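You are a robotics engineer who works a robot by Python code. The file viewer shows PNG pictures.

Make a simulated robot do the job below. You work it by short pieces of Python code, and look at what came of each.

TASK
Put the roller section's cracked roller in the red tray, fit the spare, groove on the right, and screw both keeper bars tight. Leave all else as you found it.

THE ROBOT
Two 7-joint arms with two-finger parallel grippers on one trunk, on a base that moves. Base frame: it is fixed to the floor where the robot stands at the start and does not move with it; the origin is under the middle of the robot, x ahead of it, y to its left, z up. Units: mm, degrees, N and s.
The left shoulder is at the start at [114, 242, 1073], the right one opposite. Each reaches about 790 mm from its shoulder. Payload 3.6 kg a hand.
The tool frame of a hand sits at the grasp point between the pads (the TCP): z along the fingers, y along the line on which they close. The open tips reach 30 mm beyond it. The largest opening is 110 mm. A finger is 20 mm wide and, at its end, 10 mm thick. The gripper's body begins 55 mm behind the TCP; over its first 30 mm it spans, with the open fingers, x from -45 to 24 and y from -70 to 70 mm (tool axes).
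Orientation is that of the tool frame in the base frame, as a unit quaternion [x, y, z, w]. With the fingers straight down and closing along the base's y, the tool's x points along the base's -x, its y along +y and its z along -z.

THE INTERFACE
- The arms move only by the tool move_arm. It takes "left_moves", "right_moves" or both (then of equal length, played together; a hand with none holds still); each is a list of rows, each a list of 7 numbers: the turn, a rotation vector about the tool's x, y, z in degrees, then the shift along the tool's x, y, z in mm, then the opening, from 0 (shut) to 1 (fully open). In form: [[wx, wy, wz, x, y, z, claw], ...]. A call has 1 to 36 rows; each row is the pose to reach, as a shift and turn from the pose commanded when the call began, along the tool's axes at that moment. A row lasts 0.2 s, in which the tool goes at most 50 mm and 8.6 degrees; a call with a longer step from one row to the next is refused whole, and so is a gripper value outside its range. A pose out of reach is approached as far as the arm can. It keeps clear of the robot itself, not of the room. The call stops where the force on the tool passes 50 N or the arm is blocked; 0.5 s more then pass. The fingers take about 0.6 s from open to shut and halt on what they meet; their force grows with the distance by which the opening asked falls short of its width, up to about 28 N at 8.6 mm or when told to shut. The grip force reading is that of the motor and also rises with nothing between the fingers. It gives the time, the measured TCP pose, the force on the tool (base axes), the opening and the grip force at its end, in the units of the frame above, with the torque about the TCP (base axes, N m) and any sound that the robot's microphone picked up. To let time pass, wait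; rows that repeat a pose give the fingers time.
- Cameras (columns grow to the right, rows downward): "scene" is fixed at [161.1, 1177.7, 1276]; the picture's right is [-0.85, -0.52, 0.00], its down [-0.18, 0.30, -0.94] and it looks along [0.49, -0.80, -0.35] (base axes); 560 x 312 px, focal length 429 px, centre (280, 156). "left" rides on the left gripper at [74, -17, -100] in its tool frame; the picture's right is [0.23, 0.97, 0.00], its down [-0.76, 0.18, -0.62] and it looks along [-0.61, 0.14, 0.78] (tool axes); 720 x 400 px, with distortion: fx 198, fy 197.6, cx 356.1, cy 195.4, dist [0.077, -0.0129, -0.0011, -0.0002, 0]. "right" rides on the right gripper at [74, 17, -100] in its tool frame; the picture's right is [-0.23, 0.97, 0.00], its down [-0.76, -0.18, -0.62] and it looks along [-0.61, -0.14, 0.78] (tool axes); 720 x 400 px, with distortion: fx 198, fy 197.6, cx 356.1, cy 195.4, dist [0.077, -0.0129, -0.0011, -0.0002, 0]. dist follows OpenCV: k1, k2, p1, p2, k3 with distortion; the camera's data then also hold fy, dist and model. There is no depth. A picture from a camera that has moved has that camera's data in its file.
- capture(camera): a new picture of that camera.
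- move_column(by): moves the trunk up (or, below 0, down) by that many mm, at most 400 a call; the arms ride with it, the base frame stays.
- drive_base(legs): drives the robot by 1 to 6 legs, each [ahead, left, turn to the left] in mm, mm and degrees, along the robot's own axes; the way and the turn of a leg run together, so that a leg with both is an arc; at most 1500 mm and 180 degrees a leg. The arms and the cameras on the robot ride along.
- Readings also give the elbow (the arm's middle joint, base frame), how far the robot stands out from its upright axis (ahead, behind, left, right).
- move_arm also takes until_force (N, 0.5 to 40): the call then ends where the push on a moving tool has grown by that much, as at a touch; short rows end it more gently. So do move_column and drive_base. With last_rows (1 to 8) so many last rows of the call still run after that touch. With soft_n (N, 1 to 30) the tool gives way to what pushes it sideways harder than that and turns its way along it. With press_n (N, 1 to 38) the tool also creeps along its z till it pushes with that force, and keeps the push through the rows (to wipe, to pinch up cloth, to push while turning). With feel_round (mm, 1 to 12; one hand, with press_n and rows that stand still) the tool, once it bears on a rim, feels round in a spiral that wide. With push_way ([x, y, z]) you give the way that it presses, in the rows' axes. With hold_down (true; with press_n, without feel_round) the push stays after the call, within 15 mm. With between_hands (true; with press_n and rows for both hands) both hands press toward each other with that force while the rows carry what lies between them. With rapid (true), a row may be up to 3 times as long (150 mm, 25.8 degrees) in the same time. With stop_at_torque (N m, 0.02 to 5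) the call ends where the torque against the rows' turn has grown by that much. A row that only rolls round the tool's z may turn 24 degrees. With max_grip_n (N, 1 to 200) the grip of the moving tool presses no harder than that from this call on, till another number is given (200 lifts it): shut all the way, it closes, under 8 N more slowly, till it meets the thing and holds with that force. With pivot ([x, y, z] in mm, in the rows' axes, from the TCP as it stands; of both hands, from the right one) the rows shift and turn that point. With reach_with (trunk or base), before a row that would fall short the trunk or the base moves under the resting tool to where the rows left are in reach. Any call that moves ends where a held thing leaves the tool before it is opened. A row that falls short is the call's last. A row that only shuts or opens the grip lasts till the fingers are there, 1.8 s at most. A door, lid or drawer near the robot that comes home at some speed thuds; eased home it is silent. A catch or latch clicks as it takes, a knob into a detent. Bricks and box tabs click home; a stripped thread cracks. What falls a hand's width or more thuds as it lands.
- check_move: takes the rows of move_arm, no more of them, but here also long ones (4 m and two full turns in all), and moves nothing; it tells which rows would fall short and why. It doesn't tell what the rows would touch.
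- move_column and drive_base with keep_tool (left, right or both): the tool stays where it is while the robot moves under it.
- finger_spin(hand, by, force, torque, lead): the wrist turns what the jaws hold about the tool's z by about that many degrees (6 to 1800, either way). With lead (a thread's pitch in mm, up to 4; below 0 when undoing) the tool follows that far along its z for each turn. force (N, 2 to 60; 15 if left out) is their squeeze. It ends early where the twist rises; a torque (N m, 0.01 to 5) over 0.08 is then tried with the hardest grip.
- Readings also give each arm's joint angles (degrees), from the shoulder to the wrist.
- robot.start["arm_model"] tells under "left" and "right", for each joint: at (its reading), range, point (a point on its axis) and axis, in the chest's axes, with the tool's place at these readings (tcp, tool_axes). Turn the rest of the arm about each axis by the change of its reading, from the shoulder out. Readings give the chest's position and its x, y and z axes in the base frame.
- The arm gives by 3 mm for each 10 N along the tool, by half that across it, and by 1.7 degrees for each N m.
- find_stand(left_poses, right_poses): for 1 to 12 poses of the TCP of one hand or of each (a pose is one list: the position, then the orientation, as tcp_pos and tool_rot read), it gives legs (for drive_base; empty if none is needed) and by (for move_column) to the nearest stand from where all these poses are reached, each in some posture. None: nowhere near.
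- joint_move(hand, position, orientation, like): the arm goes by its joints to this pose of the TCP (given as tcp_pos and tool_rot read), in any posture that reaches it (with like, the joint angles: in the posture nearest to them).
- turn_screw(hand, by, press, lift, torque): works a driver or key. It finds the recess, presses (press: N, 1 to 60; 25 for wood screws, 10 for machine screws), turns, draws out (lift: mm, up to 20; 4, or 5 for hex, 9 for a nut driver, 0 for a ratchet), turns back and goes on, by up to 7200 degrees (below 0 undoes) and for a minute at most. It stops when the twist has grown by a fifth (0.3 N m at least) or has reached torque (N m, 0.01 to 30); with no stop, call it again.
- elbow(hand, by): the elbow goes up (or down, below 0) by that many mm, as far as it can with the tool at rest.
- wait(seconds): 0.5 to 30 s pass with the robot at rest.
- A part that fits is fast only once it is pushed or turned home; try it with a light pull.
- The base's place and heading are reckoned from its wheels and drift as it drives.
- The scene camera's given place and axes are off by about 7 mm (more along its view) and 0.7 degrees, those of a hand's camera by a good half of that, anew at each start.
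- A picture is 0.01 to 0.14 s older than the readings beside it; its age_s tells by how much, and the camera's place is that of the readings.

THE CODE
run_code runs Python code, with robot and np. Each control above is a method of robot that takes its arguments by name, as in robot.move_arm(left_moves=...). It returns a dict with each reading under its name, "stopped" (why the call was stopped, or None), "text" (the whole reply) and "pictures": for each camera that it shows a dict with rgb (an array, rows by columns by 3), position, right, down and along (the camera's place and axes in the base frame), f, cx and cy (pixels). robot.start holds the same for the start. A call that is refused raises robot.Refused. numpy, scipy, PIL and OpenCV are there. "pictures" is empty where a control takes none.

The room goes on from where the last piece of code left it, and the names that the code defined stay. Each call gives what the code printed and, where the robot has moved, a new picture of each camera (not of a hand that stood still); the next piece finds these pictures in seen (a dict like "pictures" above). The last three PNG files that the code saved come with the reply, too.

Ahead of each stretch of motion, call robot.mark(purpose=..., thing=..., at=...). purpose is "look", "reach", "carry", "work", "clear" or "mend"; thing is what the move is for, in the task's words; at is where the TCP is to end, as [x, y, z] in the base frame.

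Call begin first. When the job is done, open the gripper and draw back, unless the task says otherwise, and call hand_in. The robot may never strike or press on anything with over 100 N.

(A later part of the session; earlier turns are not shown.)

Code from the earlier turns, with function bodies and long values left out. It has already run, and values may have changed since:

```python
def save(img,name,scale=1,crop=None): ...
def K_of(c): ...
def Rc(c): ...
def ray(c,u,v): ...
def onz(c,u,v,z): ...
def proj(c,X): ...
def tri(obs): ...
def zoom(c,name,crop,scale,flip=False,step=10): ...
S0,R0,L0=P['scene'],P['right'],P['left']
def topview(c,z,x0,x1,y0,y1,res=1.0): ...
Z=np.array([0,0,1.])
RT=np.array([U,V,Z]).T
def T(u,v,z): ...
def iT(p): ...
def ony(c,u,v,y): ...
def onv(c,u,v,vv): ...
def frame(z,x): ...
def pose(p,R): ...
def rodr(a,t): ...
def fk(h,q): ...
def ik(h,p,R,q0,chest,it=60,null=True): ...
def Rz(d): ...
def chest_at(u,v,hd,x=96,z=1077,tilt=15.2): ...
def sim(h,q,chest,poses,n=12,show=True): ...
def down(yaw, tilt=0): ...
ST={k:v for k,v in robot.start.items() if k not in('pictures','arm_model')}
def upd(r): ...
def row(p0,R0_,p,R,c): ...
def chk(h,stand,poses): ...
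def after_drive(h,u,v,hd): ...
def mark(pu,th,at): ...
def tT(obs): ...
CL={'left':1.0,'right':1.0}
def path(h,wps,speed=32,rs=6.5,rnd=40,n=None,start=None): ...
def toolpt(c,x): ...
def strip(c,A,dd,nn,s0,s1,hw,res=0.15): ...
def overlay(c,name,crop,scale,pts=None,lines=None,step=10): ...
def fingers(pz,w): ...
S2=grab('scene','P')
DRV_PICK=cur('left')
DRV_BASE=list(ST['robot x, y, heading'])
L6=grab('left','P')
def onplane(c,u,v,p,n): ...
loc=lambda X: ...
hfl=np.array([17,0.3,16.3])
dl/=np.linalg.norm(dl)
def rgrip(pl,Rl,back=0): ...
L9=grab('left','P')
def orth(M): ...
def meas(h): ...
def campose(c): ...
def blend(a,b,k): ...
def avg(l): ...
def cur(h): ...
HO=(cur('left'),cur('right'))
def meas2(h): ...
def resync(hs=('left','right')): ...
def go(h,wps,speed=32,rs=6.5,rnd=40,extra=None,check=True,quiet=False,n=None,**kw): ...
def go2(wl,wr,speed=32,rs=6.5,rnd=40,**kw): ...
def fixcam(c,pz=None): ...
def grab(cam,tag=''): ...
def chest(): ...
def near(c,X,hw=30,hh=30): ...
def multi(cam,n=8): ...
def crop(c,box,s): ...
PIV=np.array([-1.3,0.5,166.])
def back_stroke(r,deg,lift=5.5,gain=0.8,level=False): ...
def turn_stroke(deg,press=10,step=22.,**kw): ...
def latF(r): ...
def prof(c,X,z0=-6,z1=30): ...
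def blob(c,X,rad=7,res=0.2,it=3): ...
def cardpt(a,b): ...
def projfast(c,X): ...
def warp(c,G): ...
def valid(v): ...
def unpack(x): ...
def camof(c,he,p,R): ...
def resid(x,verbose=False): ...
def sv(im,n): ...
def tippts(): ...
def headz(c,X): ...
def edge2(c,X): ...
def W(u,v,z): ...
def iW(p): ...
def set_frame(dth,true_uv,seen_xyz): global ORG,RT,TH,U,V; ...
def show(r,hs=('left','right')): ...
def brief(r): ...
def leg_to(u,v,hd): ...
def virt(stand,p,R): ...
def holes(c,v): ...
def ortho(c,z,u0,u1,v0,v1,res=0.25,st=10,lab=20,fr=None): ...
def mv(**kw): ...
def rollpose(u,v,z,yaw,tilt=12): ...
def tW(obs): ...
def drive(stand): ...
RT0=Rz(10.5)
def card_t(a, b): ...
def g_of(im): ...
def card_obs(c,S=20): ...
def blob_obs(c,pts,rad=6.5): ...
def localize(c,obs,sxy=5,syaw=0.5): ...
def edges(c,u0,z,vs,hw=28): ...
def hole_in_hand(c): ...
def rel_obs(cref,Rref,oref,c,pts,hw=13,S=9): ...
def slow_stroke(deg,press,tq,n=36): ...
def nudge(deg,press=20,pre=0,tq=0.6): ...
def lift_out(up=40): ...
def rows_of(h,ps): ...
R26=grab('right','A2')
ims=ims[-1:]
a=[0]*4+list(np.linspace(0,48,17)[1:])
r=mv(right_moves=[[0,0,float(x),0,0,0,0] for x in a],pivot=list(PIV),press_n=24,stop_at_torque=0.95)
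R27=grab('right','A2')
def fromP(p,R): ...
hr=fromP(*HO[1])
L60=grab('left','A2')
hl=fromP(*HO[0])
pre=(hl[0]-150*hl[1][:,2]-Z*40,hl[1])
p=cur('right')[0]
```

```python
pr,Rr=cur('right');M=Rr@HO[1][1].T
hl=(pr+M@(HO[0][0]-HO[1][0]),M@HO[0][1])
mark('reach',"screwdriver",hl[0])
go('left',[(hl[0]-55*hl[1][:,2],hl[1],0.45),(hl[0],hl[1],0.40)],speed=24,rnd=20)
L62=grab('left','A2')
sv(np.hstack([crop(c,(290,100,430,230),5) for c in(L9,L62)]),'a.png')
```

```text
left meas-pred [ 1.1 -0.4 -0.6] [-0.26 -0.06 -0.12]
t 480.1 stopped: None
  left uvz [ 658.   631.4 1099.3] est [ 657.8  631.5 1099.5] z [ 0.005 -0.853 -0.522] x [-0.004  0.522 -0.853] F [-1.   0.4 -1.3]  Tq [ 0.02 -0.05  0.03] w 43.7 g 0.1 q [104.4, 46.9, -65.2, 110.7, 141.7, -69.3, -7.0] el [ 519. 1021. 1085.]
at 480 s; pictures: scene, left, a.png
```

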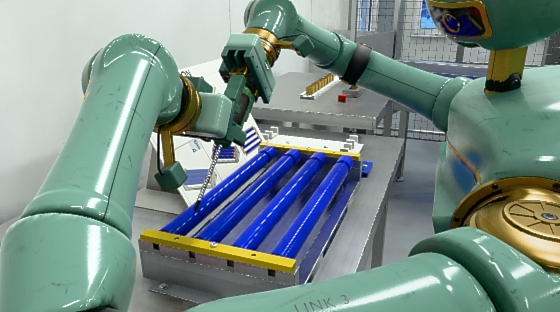

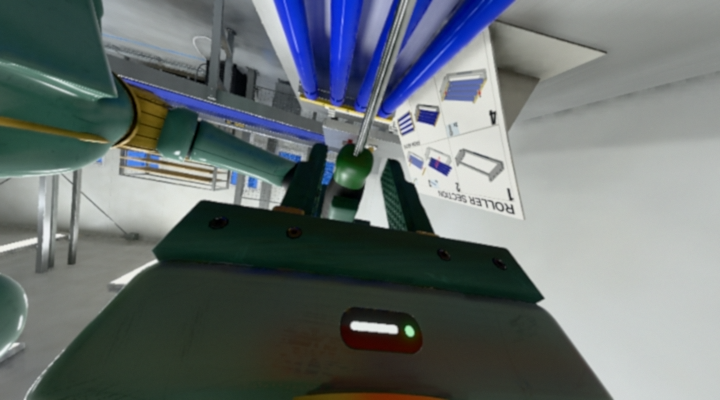

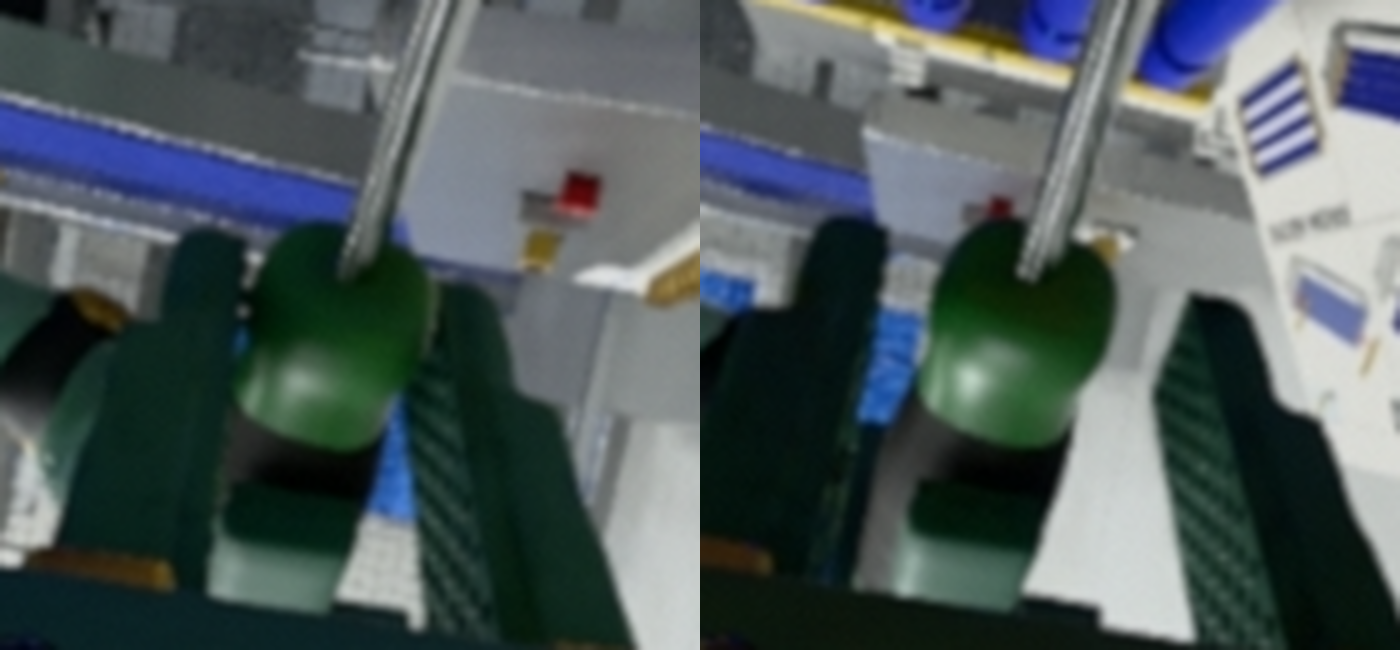

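```python
r=mv(left_moves=[[0,0,0,0,-2.1,0,0.36],[0,0,0,0,-2.1,0,0.0],[0,0,0,0,-2.1,0,0.0]]);show(r)
assert 24<ST['left_grip_width']<29
p,R=cur('right');CL['right']=0.48
mark('clear',"screwdriver",p-105*R[:,2])
ps=[(p,R,0.48)]+path('right',[(p-105*R[:,2],R,0.6)],speed=28)
r=mv(right_moves=rows_of('right',ps));show(r)
L63=grab('left','A2')
sv(np.hstack([crop(c,(290,0,430,230),4) for c in(L6,L63)]),'a.png')
assert 24<ST['left_grip_width']<29
PK=RT0.T@DRV_PICK[0];RK=RT0.T@DRV_PICK[1]
mark('carry',"screwdriver",W(*PK))
r=drive((172,303,-15))
L64=grab('left','P2');R30=grab('right','P2')
x,pz=localize(L64,card_obs(L64));x2,pz2=localize(R30,card_obs(R30)+blob_obs(R30,[(594.7,194.2,931),(722.7,194.2,931)]))
```

```text
left meas-pred [-0.4 -0.   0.3] [-0.16 -0.01  0.04]
t 481.0 stopped: None
  left uvz [ 654.9  632.2 1100.1] est [ 655.5  631.5 1099.7] z [ 0.007 -0.852 -0.523] x [-0.004  0.523 -0.852] F [ 0.4 -0.8  2.6] ('Fm', array([ 1.51, -0.71,  0.91])) Tq [-0.06  0.    0.  ] w 26.7 g 28.1 q [104.4, 47.1, -65.2, 111.2, 141.5, -69.1, -6.7] el [ 517. 1022. 1081.]
  right uvz [ 656.7  578.6 1119.4] est [ 656.   578.3 1118.6] z [-0.009  0.761 -0.649] x [-1.    -0.013 -0.001] F [-0.2  0.6 -2.4] ('Fm', array([-1.04,  0.9 , -1.55])) Tq [-0.04  0.05  0.03] w 29.0 g 28.4 q [116.5, 32.9, -73.1, 103.4, -81.3, 72.9, -127.2] el [ 558.  182. 1137.]
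    right meas-pred [-0.  -0.7  0.4] [ 0.15 -0.08 -0.03]
t 482.8 stopped: None
  left uvz [ 654.7  632.1 1099.7] est [ 655.4  631.5 1099.6] z [ 0.005 -0.853 -0.522] x [-0.005  0.522 -0.853] F [-0.6 -1.   0.1]  Tq [0.02 0.01 0.01] w 26.7 g 27.8 q [104.4, 47.1, -65.2, 111.3, 141.5, -69.1, -6.7] el [ 517. 1022. 1081.]
  right uvz [ 656.8  497.9 1187. ] est [ 656.7  498.  1186.9] z [-0.006  0.763 -0.646] x [-1.    -0.01  -0.003] F [-0.8 -0.8  0.6]  Tq [-0.03  0.04 -0.04] w 65.1 g 0.2 q [122.4, 41.3, -68.7, 97.8, -75.7, 87.9, -139.3] el [ 525.  141. 1161.]
t 484.8 stopped: None
  left uvz [ 647.1  237.6 1099.5] est [ 647.5  237.2 1099.5] z [-0.215 -0.825 -0.522] x [ 0.131  0.505 -0.853] F [-0.2 -0.8 -0.2]  Tq [ 0.03  0.04 -0.02] w 26.7 g 28.0 q [104.4, 47.1, -65.2, 111.3, 141.5, -69.1, -6.7] el [ 620.  648. 1082.]
  right uvz [ 614.9  108.3 1186.2] est [ 614.9  107.9 1187. ] z [ 0.193  0.736 -0.648] x [-0.967  0.253 -0.001] F [ 0.5 -0.1 -0.5]  Tq [0.04 0.01 0.01] w 65.1 g 0.1 q [122.4, 41.1, -68.7, 97.7, -75.7, 88.0, -139.3] el [ 397. -200. 1159.]
[111.4, 328.7, -5.3] [169.687 302.066   0.   ] [542.0, 317.0, 526.0, 500.0]
  n 12 corr [-0.15 -0.21 -0.69  0.02  0.05 -0.17] sd [1.13 0.97 0.58 0.08 0.09 0.22] rms 0.08
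   blob (594.7, 194.2, 931) [595.8 196.6 931. ]
   blob (722.7, 194.2, 931) [723.7 196.7 931. ]
  n 22 corr [-1.36 -2.46  0.17 -0.   -0.02 -0.09] sd [0.51 0.55 0.53 0.08 0.08 0.09] rms 0.2
at 485 s; pictures: scene, right, left, a.png
```

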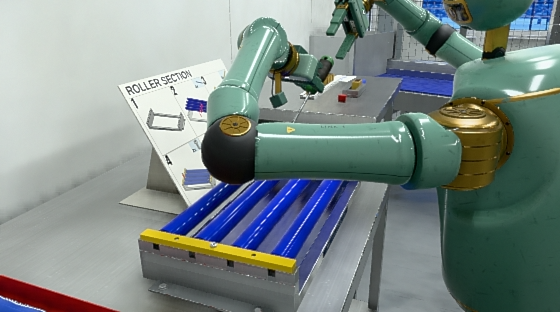

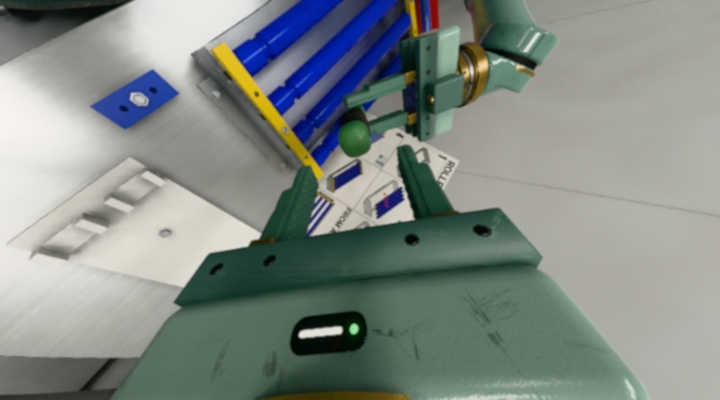

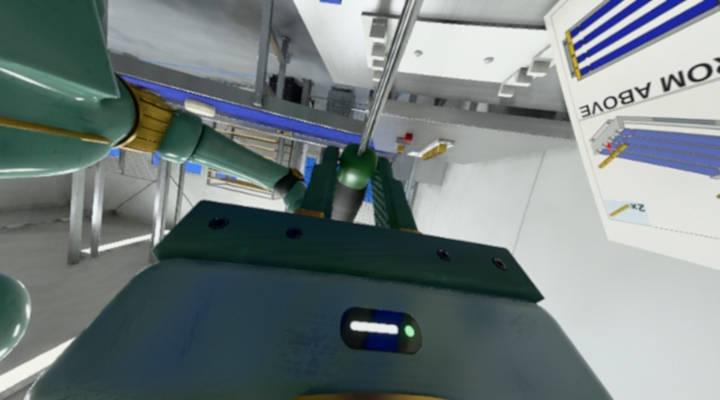

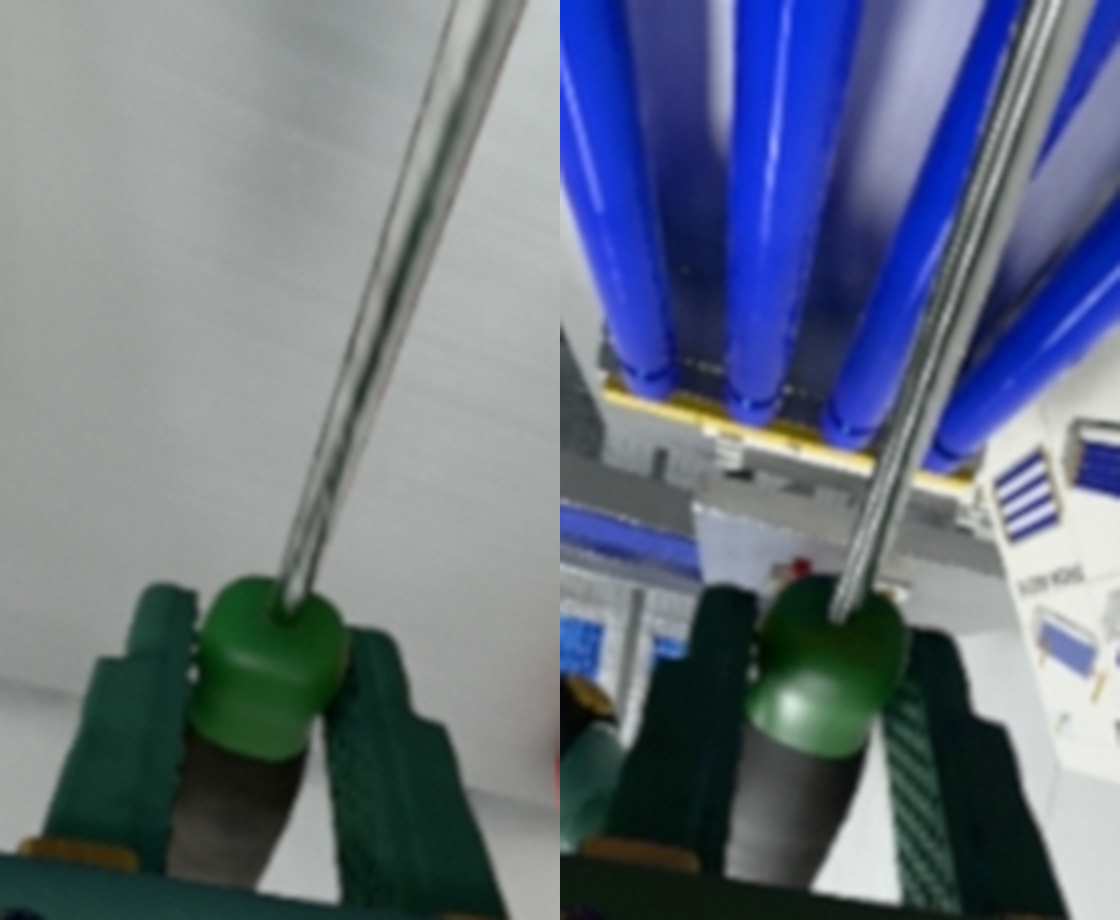

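```python
p=R30['pose'][0];set_frame(0.1,(iW(p)+[-1,-1.8,0])[:2],p)
Pk=W(*PK);Rk=RT@RK
wl=[(W(770,515,1075),down(-20,28)),(Pk+T(-70,0,150),Rk),(Pk+T(-3,0,70),Rk),(Pk+Z*12,Rk)]
for p,R,c in path('left',wl,rnd=50)[::3]: print(iW(p).round(0),iW(p+R@(hfl-105*dl)).round(0),iW(p+R@(hfl+100*dl)).round(0))
go('left',wl,rnd=50)
r=go('left',[(Pk-Z*3,Rk)],speed=2.5,until_force=3.5)
S13=grab('scene');sv(np.hstack([crop(c,(45,170,155,240),7) for c in(S2,S13)]),'a.png')
```

```text
TH 9.9527402868942 ORG [-3.052  2.974  0.   ]
[ 651.  245. 1099.] [ 635.  162. 1143.] [ 665.  316. 1011.]
[ 678.  306. 1093.] [ 691.  217. 1128.] [ 663.  386. 1015.]
[ 705.  366. 1088.] [ 746.  283. 1111.] [ 660.  445. 1020.]
[ 731.  427. 1083.] [ 798.  359. 1094.] [ 660.  495. 1027.]
[ 758.  487. 1077.] [ 843.  442. 1078.] [ 666.  535. 1033.]
[ 817.  529. 1060.] [ 911.  510. 1052.] [ 712.  551. 1025.]
[ 902.  552. 1028.] [ 997.  559. 1013.] [ 792.  545. 1001.]
[967. 557. 963.] [1061.  565.  947.] [857. 548. 937.]
[981. 557. 893.] [1075.  565.  877.] [871. 548. 866.]
    left meas-pred [ 0.4 -0.4 -0.2] [ 0.2   0.04 -0.  ]
t 490.3 stopped: None
  left uvz [980.7 556.3 892.4] est [981.1 556.4 892.9] z [ 0.354  0.033 -0.935] x [-0.932 -0.077 -0.355] F [ 0.   0.  -0.3]  Tq [0.02 0.03 0.02] w 26.7 g 27.4 q [103.8, 41.5, -87.8, 45.8, 103.9, -84.8, 50.1] el [ 631.  618. 1070.]
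t 492.4 stopped: stopped in row 8 (left hand): the force on the tool changed by as much as was asked; the commanded pose now lies on the row's line, as far along as the tool got
  left uvz [982.  555.6 881.7] est [981.8 555.6 882. ] z [ 0.36   0.031 -0.933] x [-0.93  -0.076 -0.361] F [0.8 0.7 1. ]  Tq [-0.   -0.01  0.02] w 26.7 g 27.7 q [102.6, 41.9, -87.6, 46.5, 102.7, -83.0, 50.1] el [ 630.  619. 1066.]
at 492 s; pictures: scene, left, a.png
```

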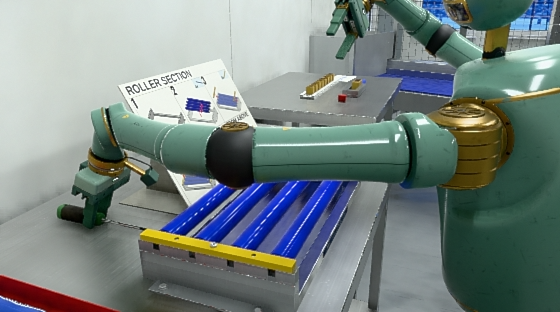

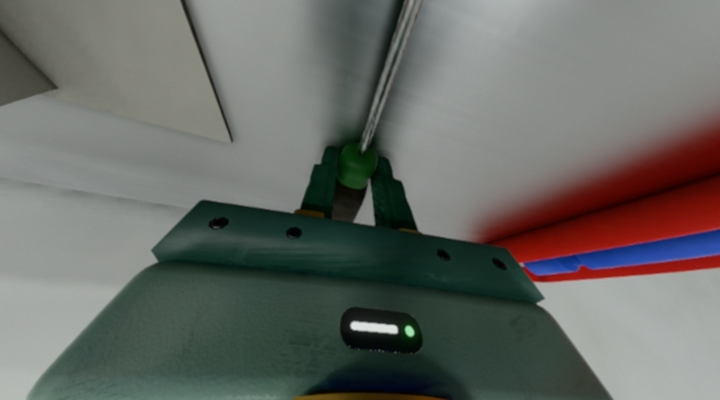

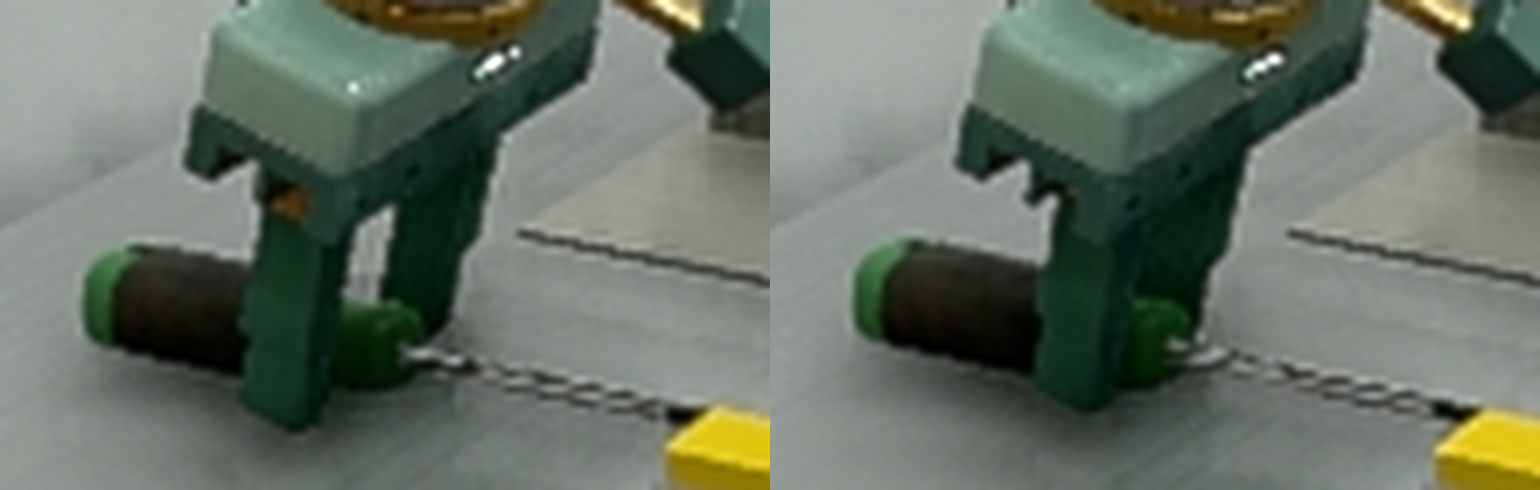

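```python
p,R=cur('left');CL['left']=0.45
end=W(610,580,1085)
mark('clear',"screwdriver",end)
ps=[(p,R,0.45)]+path('left',[(p+T(-5,0,70),R,0.5),(p+T(-100,5,160),R,0.6),(end,down(-10,5),1.0)],rnd=50)
rr=[[0,0,0,0,0,0,float(c)] for c in np.linspace(0.6,1,len(ps))]
a=dict(left_moves=rows_of('left',ps),right_moves=rr);t=robot.check_move(**a)['text'];print(t)
assert 'every row' in t
r=mv(**a);show(r)
L65=grab('left','P2');R31=grab('right','P2');S14=grab('scene')
sv(np.vstack([crop(c,(0,50,420,312),2.5) for c in(S0,S14)]),'a.png')
sv(ortho(L65,920,500,950,150,920,0.5,50,50),'b.png')
sv(crop(R31,(170,0,400,200),5),'c.png')
```

```text
left hand would fall short: row 16, 17, 18 (row 16: joint 1, 5 at its end (1 is at the shoulder); short by 4.0 mm and 0.0 degrees; another posture of the arm reaches the last pose; with reach_with the robot looks for a place from which the rows are in reach)
Traceback (most recent call last):
  File "code84", line 8, in <module>
    assert 'every row' in t
           ^^^^^^^^^^^^^^^^
AssertionError
at 492 s; pictures: scene
```

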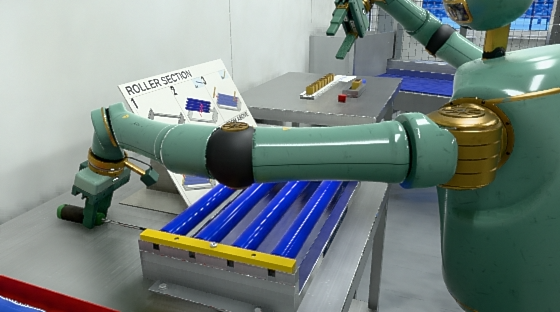

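```python
p,R=cur('left');CL['left']=0.45
end=W(700,530,1105)
mark('clear',"screwdriver",end)
ps=[(p,R,0.45)]+path('left',[(p+T(-5,0,70),R,0.5),(p+T(-100,5,160),R,0.6),(end,down(-10,32),1.0)],rnd=50)
rr=[[0,0,0,0,0,0,float(c)] for c in np.linspace(0.6,1,len(ps))]
a=dict(left_moves=rows_of('left',ps),right_moves=rr);t=robot.check_move(**a)['text'];print(t)
assert 'every row' in t
r=mv(**a);show(r)
L65=grab('left','P2');R31=grab('right','P2');S14=grab('scene')
sv(np.vstack([crop(c,(0,50,420,312),2.5) for c in(S0,S14)]),'a.png')
sv(ortho(L65,920,500,950,150,920,0.5,50,50),'b.png')
sv(crop(R31,(170,0,400,200),5),'c.png')
```

```text
every row is in reach
    left meas-pred [0.7 0.6 2.9] [0.14 0.26 0.01]
    right meas-pred [-0.1 -0.1  1. ] [0.05 0.08 0.14]
t 496.1 stopped: None
  left uvz [ 700.1  529.6 1107.1] est [ 700.7  530.6 1107.9] z [ 0.518 -0.089 -0.851] x [-0.838  0.15  -0.525] F [0.2 0.3 0.5]  Tq [ 0.01 -0.01  0.02] w 107.6 g 0.1 q [137.4, 78.1, -82.5, 125.0, 135.0, -122.2, 93.6] el [ 491.  776. 1126.]
  right uvz [ 613.8  106.4 1186.1] est [ 613.6  106.1 1187.1] z [ 0.191  0.738 -0.647] x [-0.968  0.252  0.002] F [-0.7 -0.3  0.4]  Tq [0.   0.   0.01] w 109.8 g 0.0 q [122.4, 41.0, -68.6, 97.4, -75.7, 88.3, -139.6] el [ 395. -201. 1158.]
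at 496 s; pictures: scene, right, left, a.png, b.png, c.png
```

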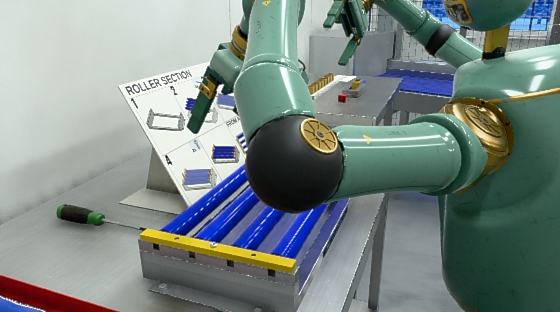

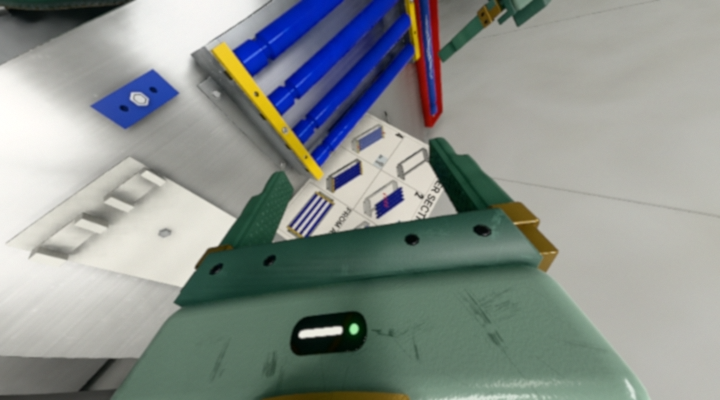

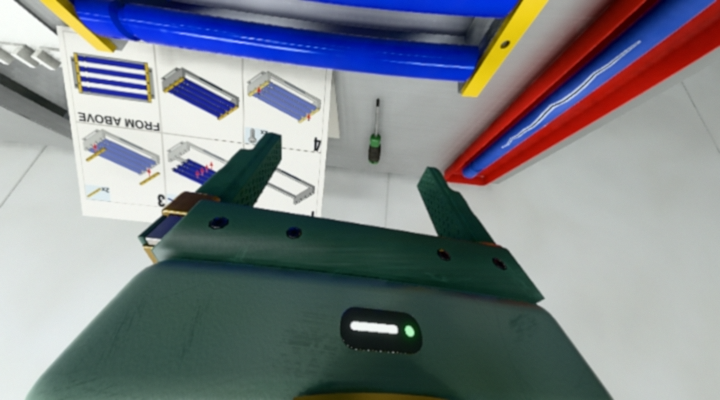

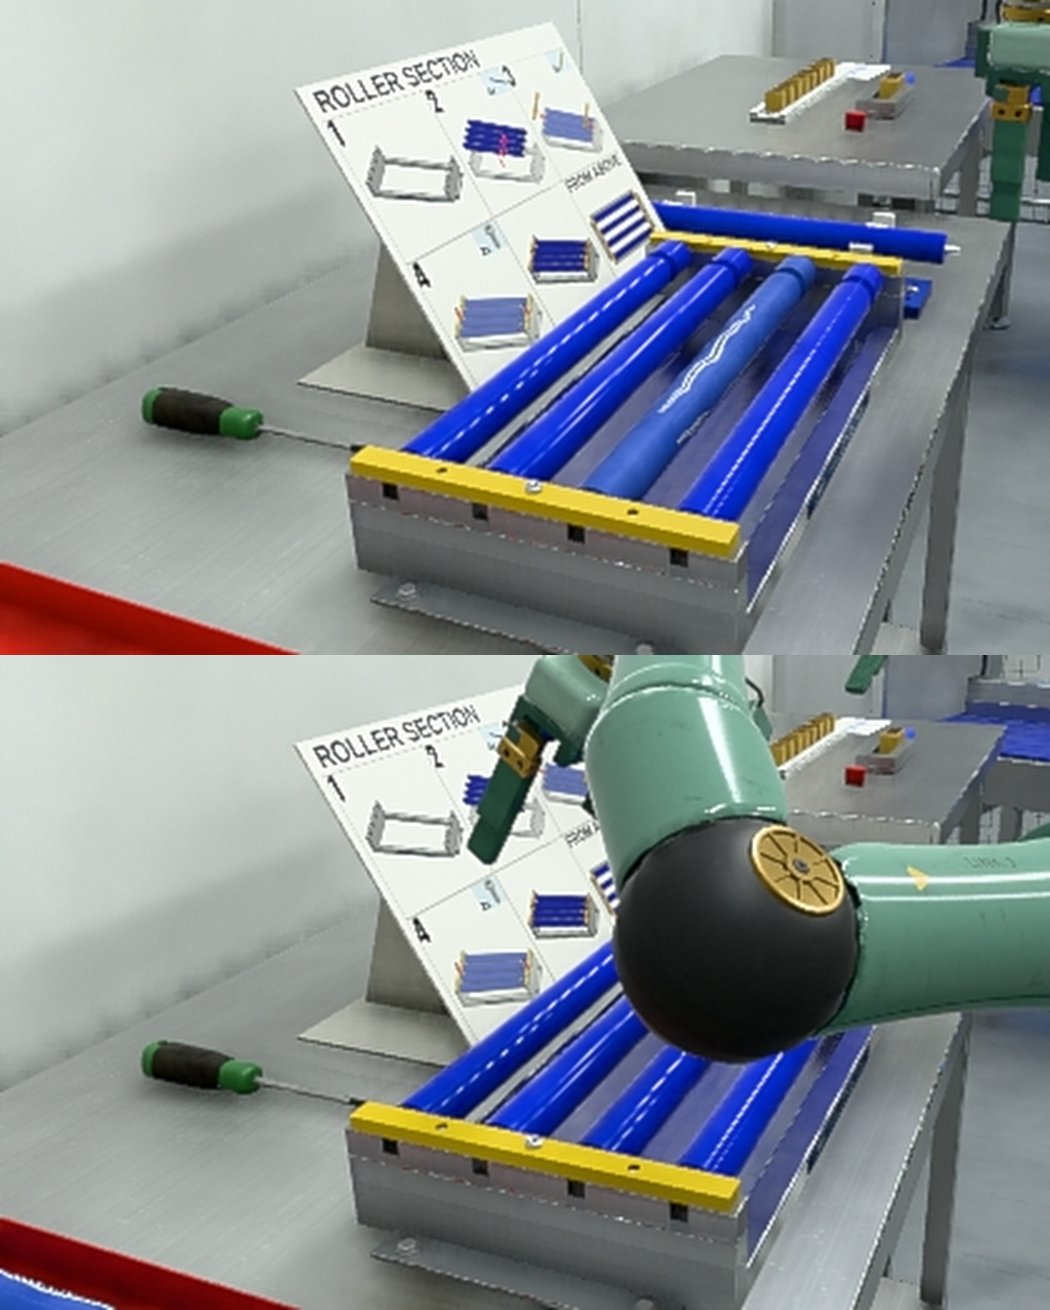

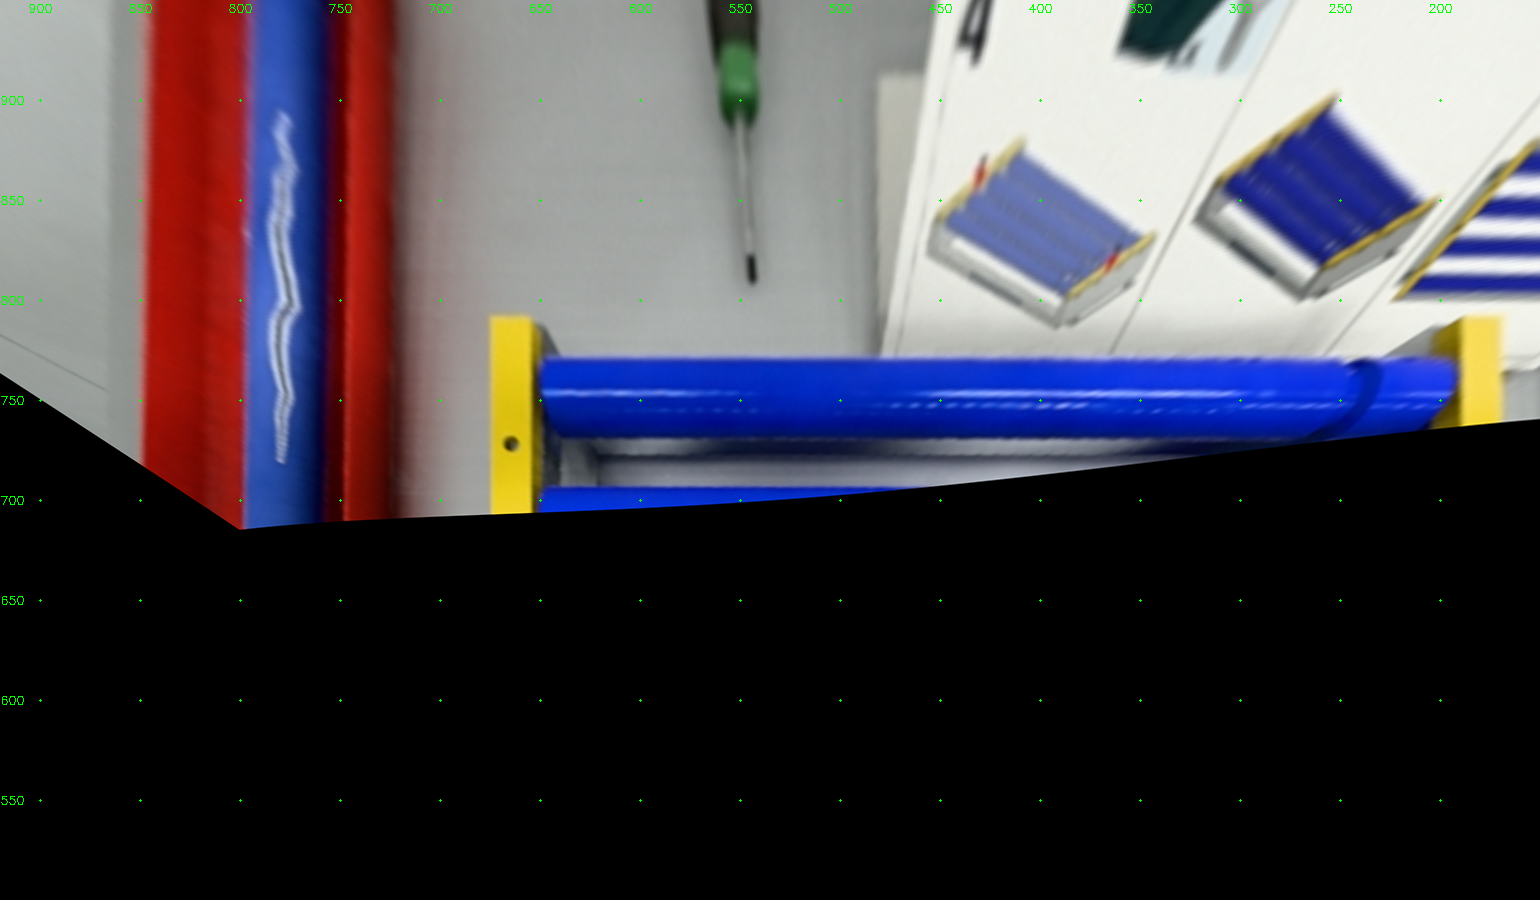

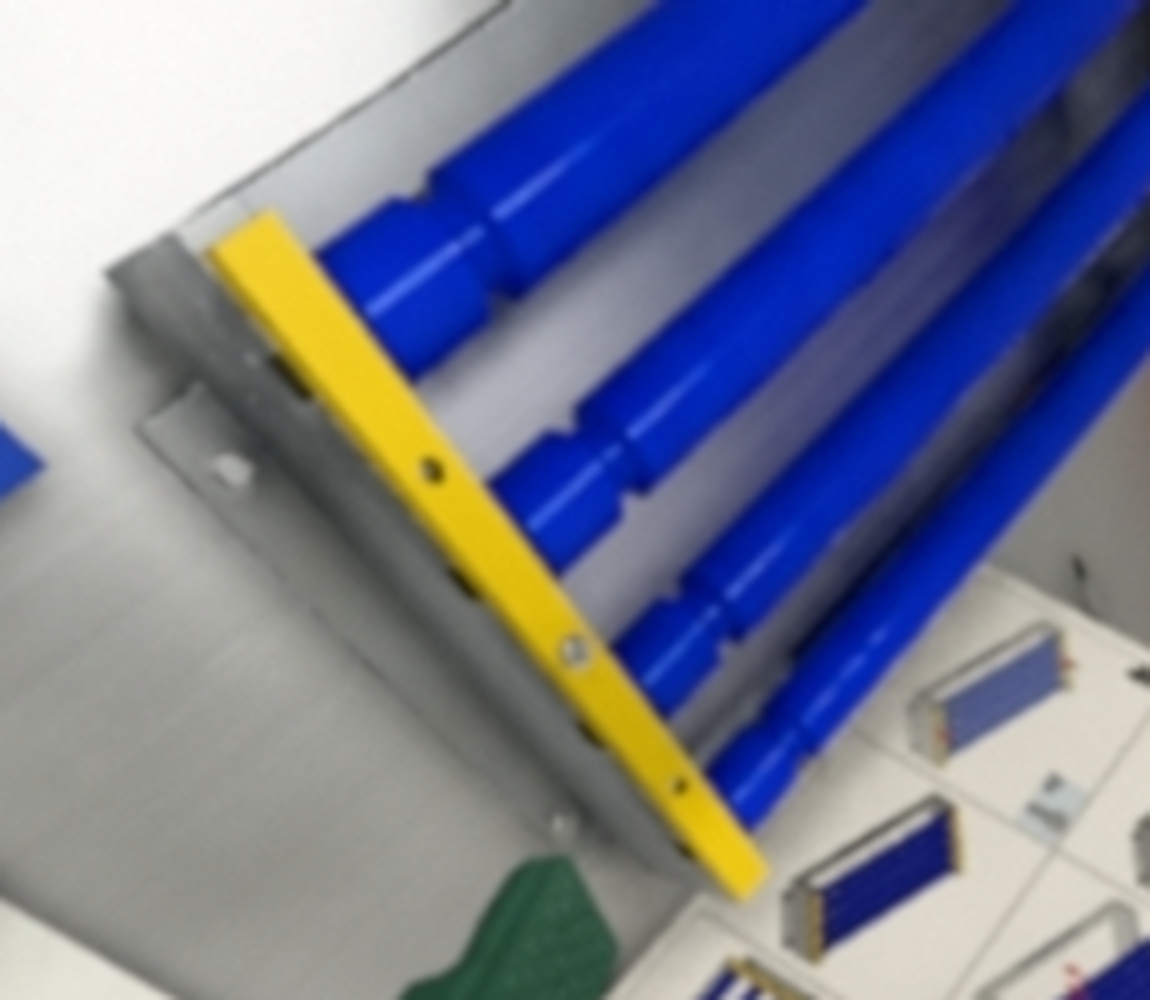

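Request:
hand_in()

```text
Handed in.
```

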